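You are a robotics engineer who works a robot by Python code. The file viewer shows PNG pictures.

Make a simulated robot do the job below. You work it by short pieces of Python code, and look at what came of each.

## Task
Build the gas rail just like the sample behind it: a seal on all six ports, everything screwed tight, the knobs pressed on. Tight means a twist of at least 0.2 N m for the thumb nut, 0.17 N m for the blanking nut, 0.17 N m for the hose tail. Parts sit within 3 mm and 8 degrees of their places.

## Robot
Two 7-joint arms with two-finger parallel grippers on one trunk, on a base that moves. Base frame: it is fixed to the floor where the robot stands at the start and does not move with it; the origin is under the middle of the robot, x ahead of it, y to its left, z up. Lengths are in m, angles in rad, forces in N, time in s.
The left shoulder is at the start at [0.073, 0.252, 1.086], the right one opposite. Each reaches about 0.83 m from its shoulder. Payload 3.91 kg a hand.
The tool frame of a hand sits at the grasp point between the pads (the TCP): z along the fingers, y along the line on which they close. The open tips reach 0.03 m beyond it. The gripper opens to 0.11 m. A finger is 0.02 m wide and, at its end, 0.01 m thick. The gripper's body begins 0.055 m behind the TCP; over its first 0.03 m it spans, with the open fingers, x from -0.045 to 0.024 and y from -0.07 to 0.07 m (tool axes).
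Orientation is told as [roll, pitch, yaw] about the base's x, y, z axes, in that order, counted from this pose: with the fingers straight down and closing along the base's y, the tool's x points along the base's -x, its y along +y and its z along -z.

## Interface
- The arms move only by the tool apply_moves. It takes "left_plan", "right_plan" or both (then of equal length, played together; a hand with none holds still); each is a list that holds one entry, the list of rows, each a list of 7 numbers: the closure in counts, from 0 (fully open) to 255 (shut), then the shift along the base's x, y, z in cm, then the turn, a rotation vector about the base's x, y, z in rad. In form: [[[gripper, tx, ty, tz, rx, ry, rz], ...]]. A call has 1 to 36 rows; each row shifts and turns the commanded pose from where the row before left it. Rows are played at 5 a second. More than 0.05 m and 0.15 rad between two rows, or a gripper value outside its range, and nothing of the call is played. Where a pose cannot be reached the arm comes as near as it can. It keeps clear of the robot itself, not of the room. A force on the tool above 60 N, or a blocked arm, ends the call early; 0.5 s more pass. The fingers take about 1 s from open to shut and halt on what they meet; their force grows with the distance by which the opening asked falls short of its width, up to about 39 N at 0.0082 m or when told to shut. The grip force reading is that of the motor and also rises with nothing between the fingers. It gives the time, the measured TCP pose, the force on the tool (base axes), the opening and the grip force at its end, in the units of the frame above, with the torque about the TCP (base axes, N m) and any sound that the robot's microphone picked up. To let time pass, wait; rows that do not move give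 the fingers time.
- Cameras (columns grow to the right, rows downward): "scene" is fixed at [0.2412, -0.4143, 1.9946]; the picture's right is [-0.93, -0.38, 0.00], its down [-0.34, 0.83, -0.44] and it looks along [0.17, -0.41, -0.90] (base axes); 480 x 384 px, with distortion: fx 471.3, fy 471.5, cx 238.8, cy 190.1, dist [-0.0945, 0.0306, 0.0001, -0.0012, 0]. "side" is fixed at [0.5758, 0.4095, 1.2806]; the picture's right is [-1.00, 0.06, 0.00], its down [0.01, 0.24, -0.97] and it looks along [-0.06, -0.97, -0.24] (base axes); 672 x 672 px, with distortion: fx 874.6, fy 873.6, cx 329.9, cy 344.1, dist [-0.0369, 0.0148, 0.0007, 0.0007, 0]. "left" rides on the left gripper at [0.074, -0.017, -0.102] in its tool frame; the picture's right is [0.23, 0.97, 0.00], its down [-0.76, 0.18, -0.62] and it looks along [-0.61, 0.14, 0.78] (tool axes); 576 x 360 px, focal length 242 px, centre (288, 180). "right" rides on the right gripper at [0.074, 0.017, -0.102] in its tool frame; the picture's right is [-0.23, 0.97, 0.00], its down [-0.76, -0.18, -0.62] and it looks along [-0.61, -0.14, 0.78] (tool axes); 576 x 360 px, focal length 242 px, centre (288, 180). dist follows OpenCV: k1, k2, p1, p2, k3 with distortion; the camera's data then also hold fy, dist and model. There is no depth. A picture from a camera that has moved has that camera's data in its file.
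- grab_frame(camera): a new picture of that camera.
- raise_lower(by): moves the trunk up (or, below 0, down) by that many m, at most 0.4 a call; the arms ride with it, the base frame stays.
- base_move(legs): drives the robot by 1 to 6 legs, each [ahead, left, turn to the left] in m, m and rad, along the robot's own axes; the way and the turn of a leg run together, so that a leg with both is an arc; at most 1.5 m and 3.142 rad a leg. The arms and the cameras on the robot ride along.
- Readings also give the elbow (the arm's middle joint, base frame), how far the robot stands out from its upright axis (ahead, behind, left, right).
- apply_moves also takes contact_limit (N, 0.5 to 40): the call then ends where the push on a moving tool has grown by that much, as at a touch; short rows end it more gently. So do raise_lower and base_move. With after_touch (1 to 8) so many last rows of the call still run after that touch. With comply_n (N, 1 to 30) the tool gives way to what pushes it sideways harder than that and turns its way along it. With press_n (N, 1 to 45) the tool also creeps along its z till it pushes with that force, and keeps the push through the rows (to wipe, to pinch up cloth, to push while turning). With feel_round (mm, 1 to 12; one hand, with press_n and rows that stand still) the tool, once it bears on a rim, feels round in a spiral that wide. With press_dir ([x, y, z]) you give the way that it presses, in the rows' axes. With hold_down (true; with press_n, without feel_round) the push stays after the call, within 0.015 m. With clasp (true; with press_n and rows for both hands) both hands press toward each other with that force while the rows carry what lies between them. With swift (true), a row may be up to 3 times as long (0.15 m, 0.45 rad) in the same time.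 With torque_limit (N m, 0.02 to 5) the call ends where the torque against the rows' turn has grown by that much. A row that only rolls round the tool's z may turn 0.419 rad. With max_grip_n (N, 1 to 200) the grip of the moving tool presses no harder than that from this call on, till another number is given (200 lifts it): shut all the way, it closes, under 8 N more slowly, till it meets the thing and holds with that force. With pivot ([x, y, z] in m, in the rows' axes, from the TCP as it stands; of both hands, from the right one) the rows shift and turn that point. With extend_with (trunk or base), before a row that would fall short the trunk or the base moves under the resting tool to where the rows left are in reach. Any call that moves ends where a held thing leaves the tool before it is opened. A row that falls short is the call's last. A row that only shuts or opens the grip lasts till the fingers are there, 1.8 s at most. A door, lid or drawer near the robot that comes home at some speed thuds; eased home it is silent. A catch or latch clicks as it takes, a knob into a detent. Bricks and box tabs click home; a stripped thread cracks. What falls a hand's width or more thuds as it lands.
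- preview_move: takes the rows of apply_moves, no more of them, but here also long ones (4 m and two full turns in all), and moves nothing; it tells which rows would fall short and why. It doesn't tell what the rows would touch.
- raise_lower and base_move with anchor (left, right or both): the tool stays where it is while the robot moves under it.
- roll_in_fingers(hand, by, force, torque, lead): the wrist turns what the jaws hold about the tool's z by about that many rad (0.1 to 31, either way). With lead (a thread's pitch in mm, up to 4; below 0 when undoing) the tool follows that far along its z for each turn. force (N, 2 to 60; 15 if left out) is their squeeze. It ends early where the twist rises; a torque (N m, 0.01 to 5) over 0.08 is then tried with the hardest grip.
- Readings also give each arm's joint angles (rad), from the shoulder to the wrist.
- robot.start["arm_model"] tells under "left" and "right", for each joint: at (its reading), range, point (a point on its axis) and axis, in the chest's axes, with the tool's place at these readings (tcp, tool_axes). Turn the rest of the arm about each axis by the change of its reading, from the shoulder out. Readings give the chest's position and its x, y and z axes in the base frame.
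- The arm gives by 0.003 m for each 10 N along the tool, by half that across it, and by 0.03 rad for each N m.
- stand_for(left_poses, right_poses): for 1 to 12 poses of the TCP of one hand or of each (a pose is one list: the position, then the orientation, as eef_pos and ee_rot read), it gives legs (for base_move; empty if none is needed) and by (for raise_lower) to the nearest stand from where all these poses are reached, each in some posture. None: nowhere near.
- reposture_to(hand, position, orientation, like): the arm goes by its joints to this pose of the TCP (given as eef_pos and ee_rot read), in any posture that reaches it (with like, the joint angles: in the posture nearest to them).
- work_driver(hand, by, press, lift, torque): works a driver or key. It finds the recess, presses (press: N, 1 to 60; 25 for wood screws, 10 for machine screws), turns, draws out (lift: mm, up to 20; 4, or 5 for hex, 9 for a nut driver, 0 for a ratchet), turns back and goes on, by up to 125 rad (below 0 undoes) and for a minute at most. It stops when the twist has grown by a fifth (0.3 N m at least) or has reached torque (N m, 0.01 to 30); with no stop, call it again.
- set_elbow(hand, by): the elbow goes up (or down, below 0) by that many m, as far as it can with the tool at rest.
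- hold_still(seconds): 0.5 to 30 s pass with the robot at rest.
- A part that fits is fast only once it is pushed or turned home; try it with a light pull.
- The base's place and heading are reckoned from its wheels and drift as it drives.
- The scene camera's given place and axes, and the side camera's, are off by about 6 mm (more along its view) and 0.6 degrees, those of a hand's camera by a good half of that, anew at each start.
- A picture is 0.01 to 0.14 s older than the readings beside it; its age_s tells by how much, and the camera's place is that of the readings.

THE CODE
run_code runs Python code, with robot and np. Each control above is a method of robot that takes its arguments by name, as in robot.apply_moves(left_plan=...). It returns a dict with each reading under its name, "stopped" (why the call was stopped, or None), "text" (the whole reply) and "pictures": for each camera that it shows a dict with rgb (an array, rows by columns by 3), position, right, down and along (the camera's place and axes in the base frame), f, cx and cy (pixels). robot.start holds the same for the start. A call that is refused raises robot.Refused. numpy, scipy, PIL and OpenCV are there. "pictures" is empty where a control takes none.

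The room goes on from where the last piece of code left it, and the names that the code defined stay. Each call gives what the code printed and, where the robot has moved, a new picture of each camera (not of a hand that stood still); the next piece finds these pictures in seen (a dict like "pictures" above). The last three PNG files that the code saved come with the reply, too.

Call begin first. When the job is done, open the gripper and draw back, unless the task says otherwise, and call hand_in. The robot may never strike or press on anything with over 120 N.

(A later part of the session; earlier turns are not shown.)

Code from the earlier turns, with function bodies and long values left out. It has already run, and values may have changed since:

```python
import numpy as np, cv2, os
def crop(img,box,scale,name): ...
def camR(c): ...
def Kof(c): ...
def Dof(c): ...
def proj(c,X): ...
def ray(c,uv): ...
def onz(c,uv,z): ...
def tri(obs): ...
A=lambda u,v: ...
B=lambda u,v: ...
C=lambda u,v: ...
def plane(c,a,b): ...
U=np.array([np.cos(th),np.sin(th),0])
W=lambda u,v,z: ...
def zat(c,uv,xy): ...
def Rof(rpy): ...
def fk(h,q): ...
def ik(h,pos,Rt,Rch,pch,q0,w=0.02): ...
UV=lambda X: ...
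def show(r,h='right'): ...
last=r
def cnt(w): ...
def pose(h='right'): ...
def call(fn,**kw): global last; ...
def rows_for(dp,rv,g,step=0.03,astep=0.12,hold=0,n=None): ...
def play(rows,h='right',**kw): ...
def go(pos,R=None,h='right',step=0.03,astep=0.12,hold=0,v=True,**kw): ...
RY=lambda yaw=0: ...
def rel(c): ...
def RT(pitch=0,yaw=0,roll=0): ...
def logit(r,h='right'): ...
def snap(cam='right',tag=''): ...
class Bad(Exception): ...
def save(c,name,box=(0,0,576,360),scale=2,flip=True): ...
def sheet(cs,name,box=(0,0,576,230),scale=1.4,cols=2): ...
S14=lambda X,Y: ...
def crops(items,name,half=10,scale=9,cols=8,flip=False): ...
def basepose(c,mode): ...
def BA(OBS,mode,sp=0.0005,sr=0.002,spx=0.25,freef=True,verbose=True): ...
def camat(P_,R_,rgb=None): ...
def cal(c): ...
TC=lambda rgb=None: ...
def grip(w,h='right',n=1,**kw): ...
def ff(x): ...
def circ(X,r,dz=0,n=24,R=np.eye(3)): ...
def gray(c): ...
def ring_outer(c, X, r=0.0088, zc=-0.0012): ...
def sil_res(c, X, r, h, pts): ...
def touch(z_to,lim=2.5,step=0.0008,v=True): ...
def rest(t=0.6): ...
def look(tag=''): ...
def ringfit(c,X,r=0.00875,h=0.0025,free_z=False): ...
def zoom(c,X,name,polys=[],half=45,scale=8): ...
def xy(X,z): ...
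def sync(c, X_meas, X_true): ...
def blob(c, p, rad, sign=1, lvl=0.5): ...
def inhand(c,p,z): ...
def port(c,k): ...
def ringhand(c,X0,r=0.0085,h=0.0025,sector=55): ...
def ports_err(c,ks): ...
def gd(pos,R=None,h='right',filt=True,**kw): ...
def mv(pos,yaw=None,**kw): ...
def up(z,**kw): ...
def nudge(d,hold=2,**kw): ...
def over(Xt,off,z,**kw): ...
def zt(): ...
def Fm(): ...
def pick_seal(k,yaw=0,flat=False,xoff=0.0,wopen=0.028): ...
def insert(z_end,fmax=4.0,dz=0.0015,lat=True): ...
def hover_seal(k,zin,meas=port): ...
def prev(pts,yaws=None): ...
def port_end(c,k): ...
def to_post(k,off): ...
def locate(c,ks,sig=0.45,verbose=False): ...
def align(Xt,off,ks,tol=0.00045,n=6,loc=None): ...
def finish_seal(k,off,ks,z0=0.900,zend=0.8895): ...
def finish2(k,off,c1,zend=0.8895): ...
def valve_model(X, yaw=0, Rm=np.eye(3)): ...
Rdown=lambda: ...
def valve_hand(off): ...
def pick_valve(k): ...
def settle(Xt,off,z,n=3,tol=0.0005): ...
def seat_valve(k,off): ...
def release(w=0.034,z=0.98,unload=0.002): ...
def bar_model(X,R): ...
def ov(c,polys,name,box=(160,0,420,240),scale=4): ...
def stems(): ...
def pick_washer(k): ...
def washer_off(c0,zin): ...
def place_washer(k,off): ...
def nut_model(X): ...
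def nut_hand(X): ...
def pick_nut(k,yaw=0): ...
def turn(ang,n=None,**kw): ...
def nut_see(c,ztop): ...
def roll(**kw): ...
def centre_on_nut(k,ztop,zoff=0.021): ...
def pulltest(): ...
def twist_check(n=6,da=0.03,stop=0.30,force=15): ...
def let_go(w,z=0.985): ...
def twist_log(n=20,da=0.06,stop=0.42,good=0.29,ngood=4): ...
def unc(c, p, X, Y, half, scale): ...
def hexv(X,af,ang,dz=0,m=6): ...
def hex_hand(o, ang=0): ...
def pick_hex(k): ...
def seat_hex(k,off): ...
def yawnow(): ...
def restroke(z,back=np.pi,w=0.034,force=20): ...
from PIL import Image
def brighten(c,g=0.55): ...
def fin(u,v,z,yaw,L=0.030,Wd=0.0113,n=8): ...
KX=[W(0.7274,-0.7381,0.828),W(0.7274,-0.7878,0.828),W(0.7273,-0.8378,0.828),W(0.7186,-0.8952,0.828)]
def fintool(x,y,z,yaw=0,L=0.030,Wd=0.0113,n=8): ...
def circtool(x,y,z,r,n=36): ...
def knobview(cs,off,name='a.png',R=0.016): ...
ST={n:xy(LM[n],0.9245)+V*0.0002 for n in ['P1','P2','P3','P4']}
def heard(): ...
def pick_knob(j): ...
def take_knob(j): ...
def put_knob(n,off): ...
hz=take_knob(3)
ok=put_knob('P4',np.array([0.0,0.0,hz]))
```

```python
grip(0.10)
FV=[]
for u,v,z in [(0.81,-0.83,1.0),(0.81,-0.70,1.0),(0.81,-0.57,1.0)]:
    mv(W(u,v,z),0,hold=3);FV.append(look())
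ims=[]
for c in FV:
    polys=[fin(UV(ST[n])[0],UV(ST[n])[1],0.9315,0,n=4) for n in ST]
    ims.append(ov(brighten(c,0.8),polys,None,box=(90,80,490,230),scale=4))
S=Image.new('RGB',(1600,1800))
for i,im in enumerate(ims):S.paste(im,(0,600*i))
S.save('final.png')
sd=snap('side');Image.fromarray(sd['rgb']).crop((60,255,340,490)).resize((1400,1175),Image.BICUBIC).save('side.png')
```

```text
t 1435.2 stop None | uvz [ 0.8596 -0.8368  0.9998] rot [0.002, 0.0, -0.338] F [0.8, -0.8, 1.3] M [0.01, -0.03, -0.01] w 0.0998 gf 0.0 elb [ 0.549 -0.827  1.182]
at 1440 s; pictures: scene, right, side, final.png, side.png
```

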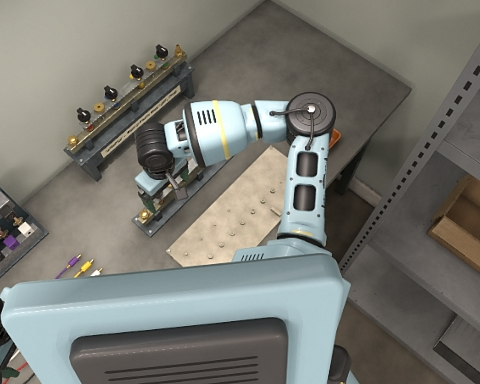

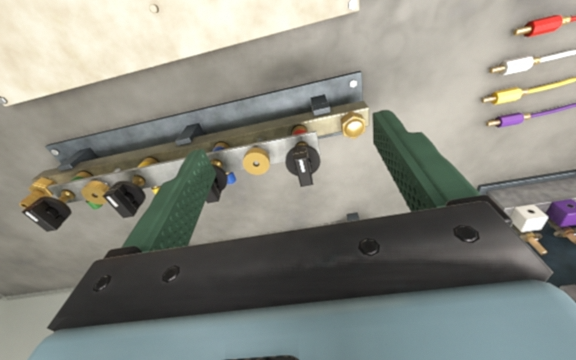

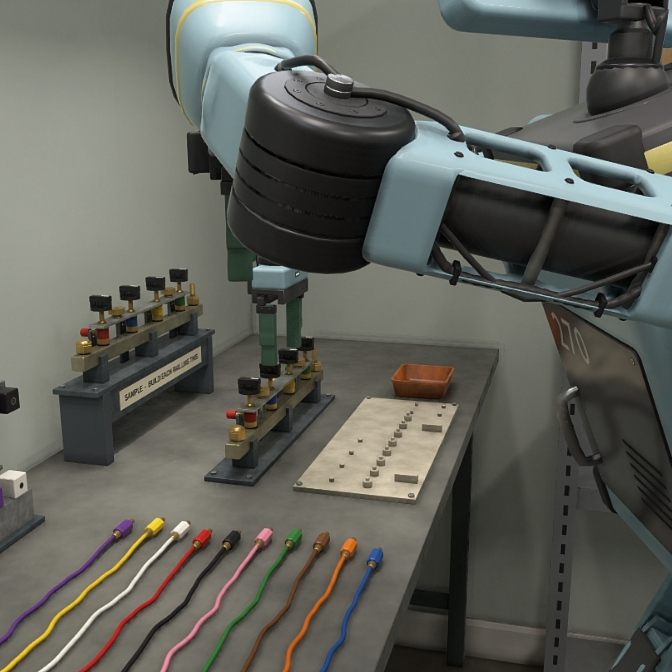

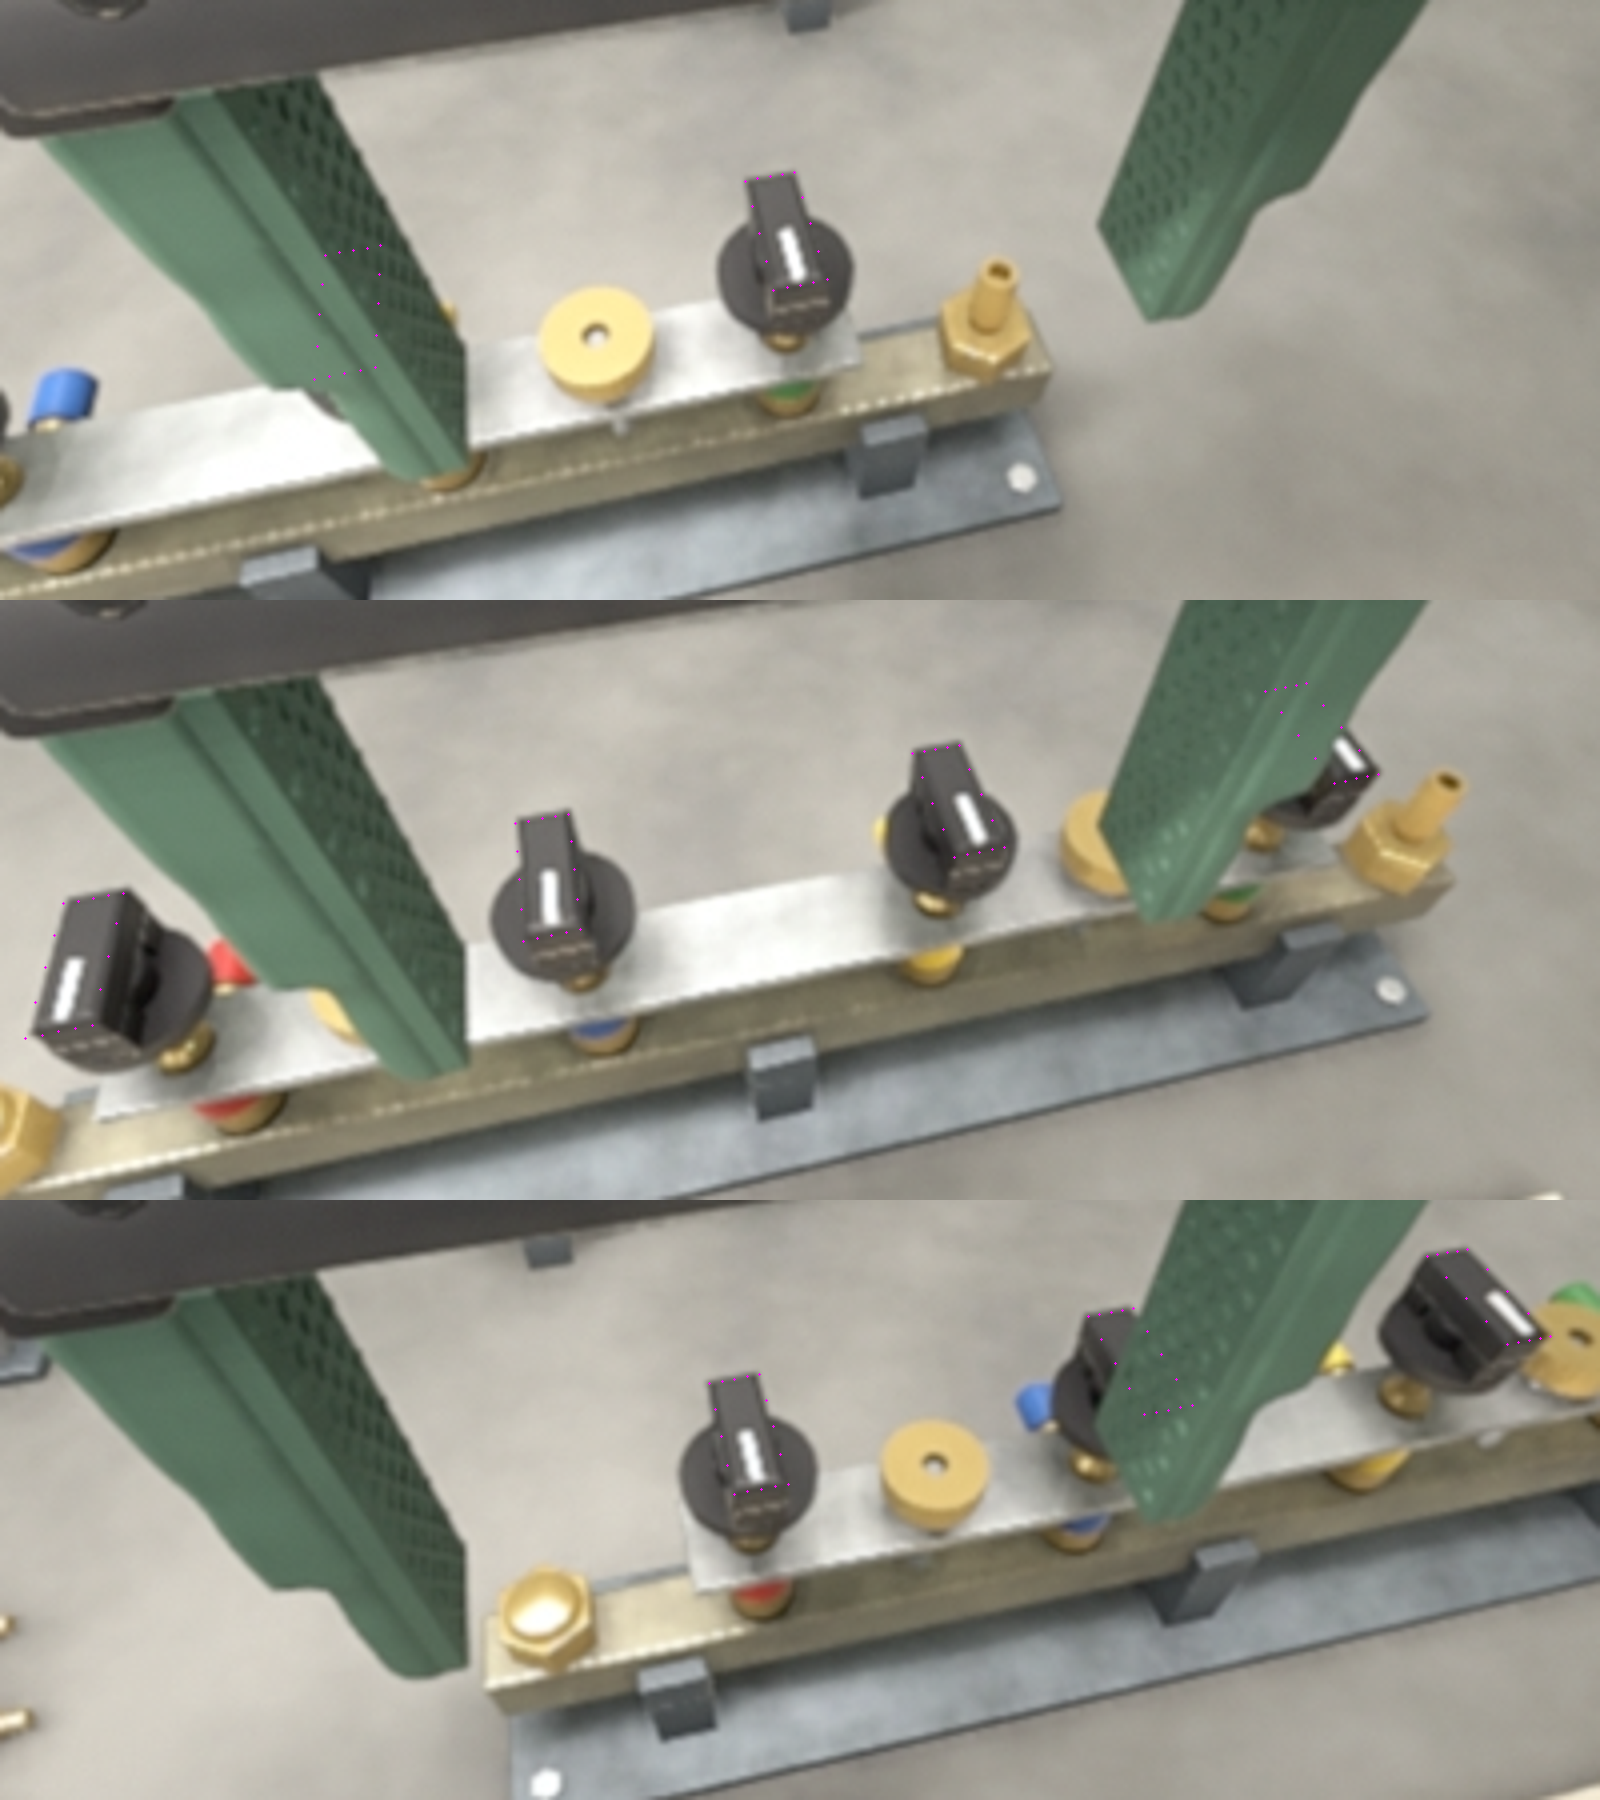

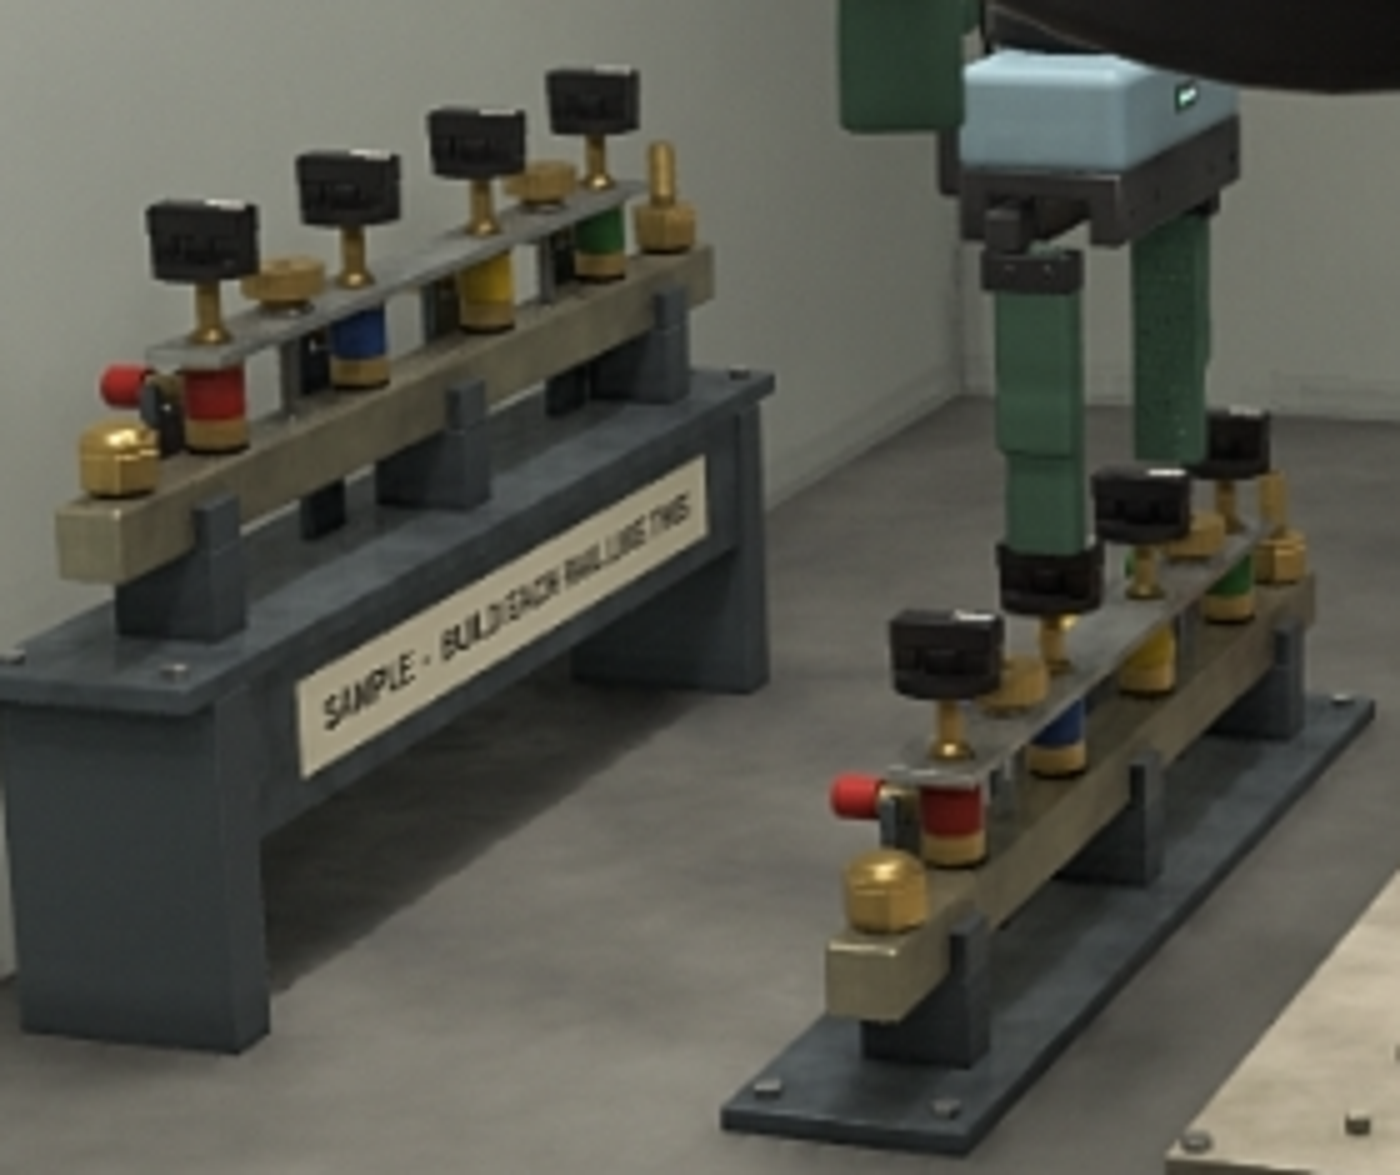

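```python
grip(0.11)
mv(W(0.78,-0.62,1.06),0)
mv(W(0.68,-0.72,1.08),0,hold=3)
r=call('hold_still',seconds=2.0);print(r['right_force'],r['left_force'],UV(np.array(r['right_elbow'])),heard())
sd=snap('side');Image.fromarray(sd['rgb']).crop((60,255,480,510)).resize((1470,892),Image.BICUBIC).save('side.png')
sc=snap('scene');Image.fromarray(sc['rgb']).crop((50,30,350,270)).resize((1200,960),Image.BICUBIC).save('scene.png')
```

```text
t 1440.3 stop None | uvz [ 0.8097 -0.5682  0.9999] rot [0.005, 0.005, -0.33] F [0.5, -0.5, -0.3] M [-0.04, 0.03, 0.02] w 0.1098 gf 0.1 elb [ 0.603 -0.798  1.215]
[0.1, -0.3, -0.1] [0.7, -0.2, 0.4] [ 0.4331 -0.849   1.1375] []
at 1445 s; pictures: scene, right, side, side.png, scene.png
```

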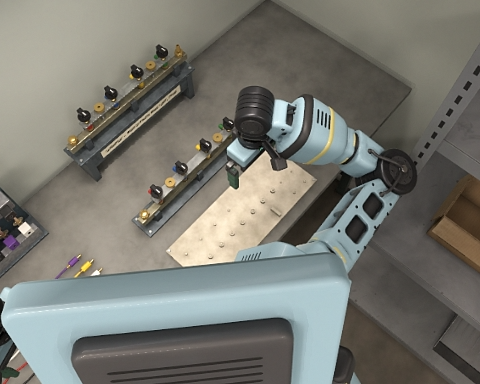

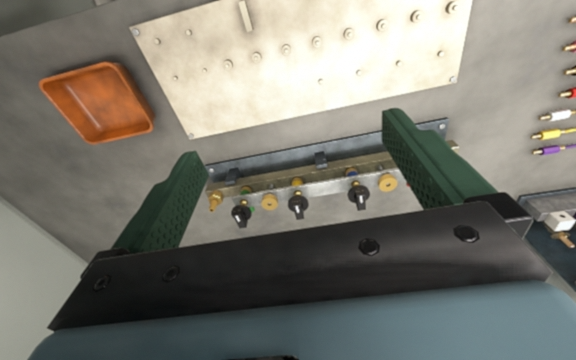

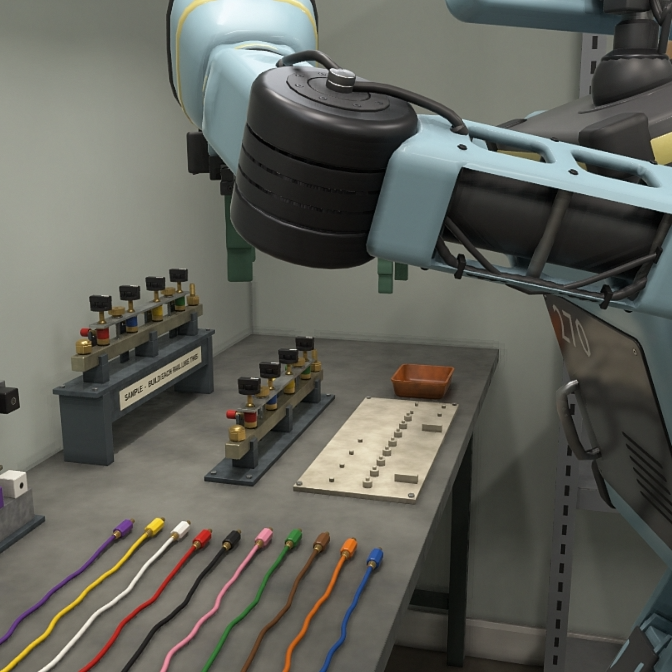

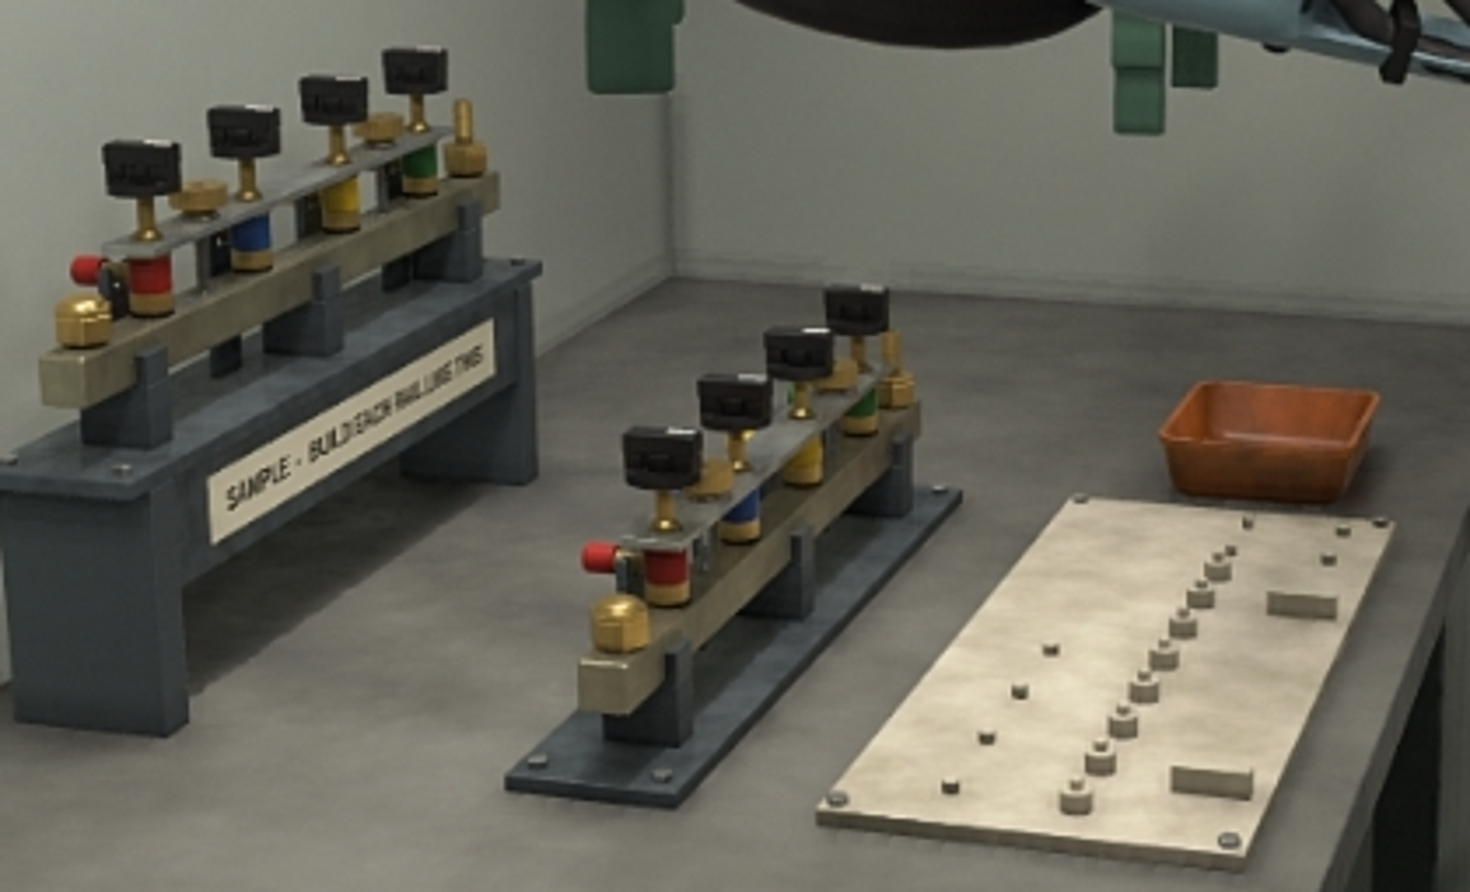

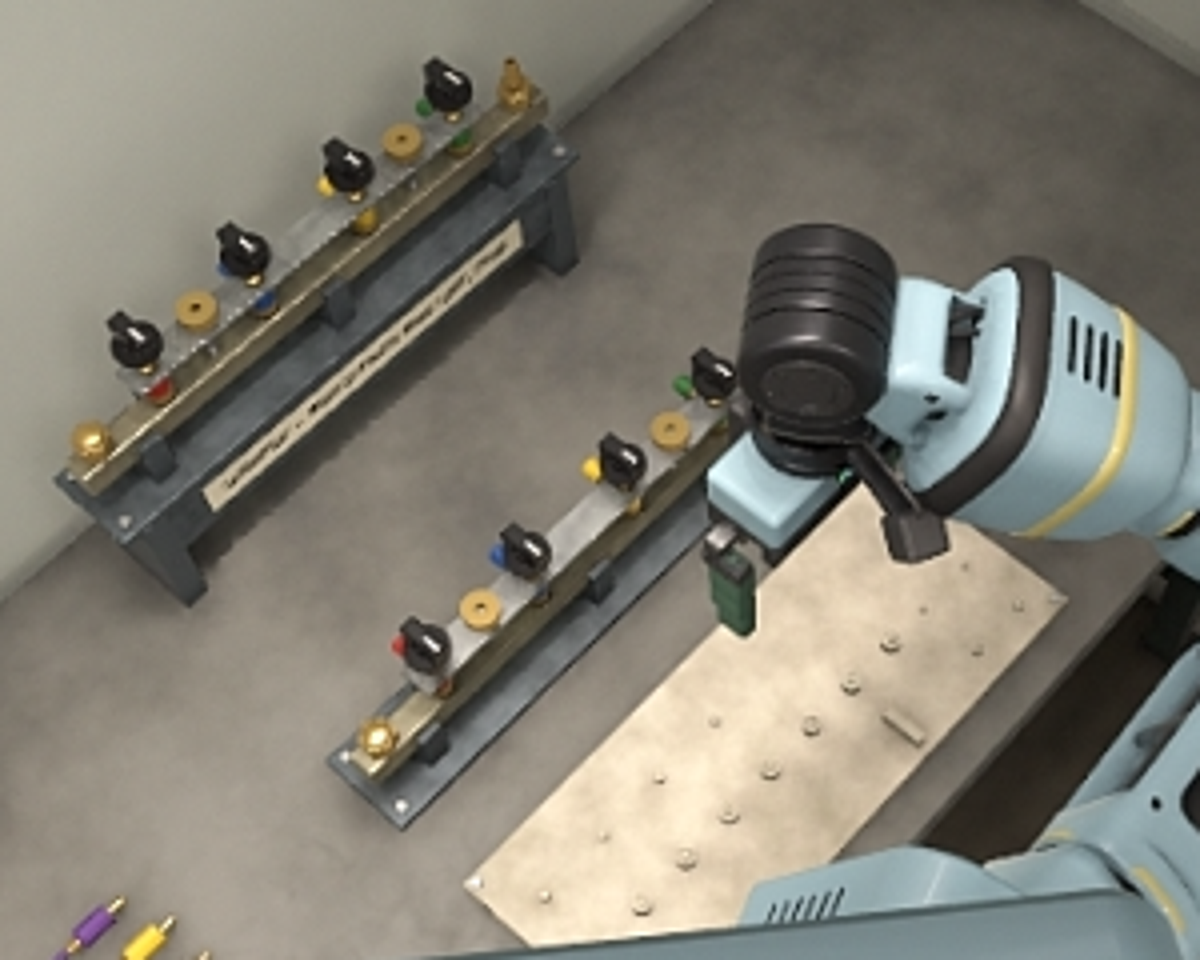

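Request:
hand_in()

```text
Handed in.
```

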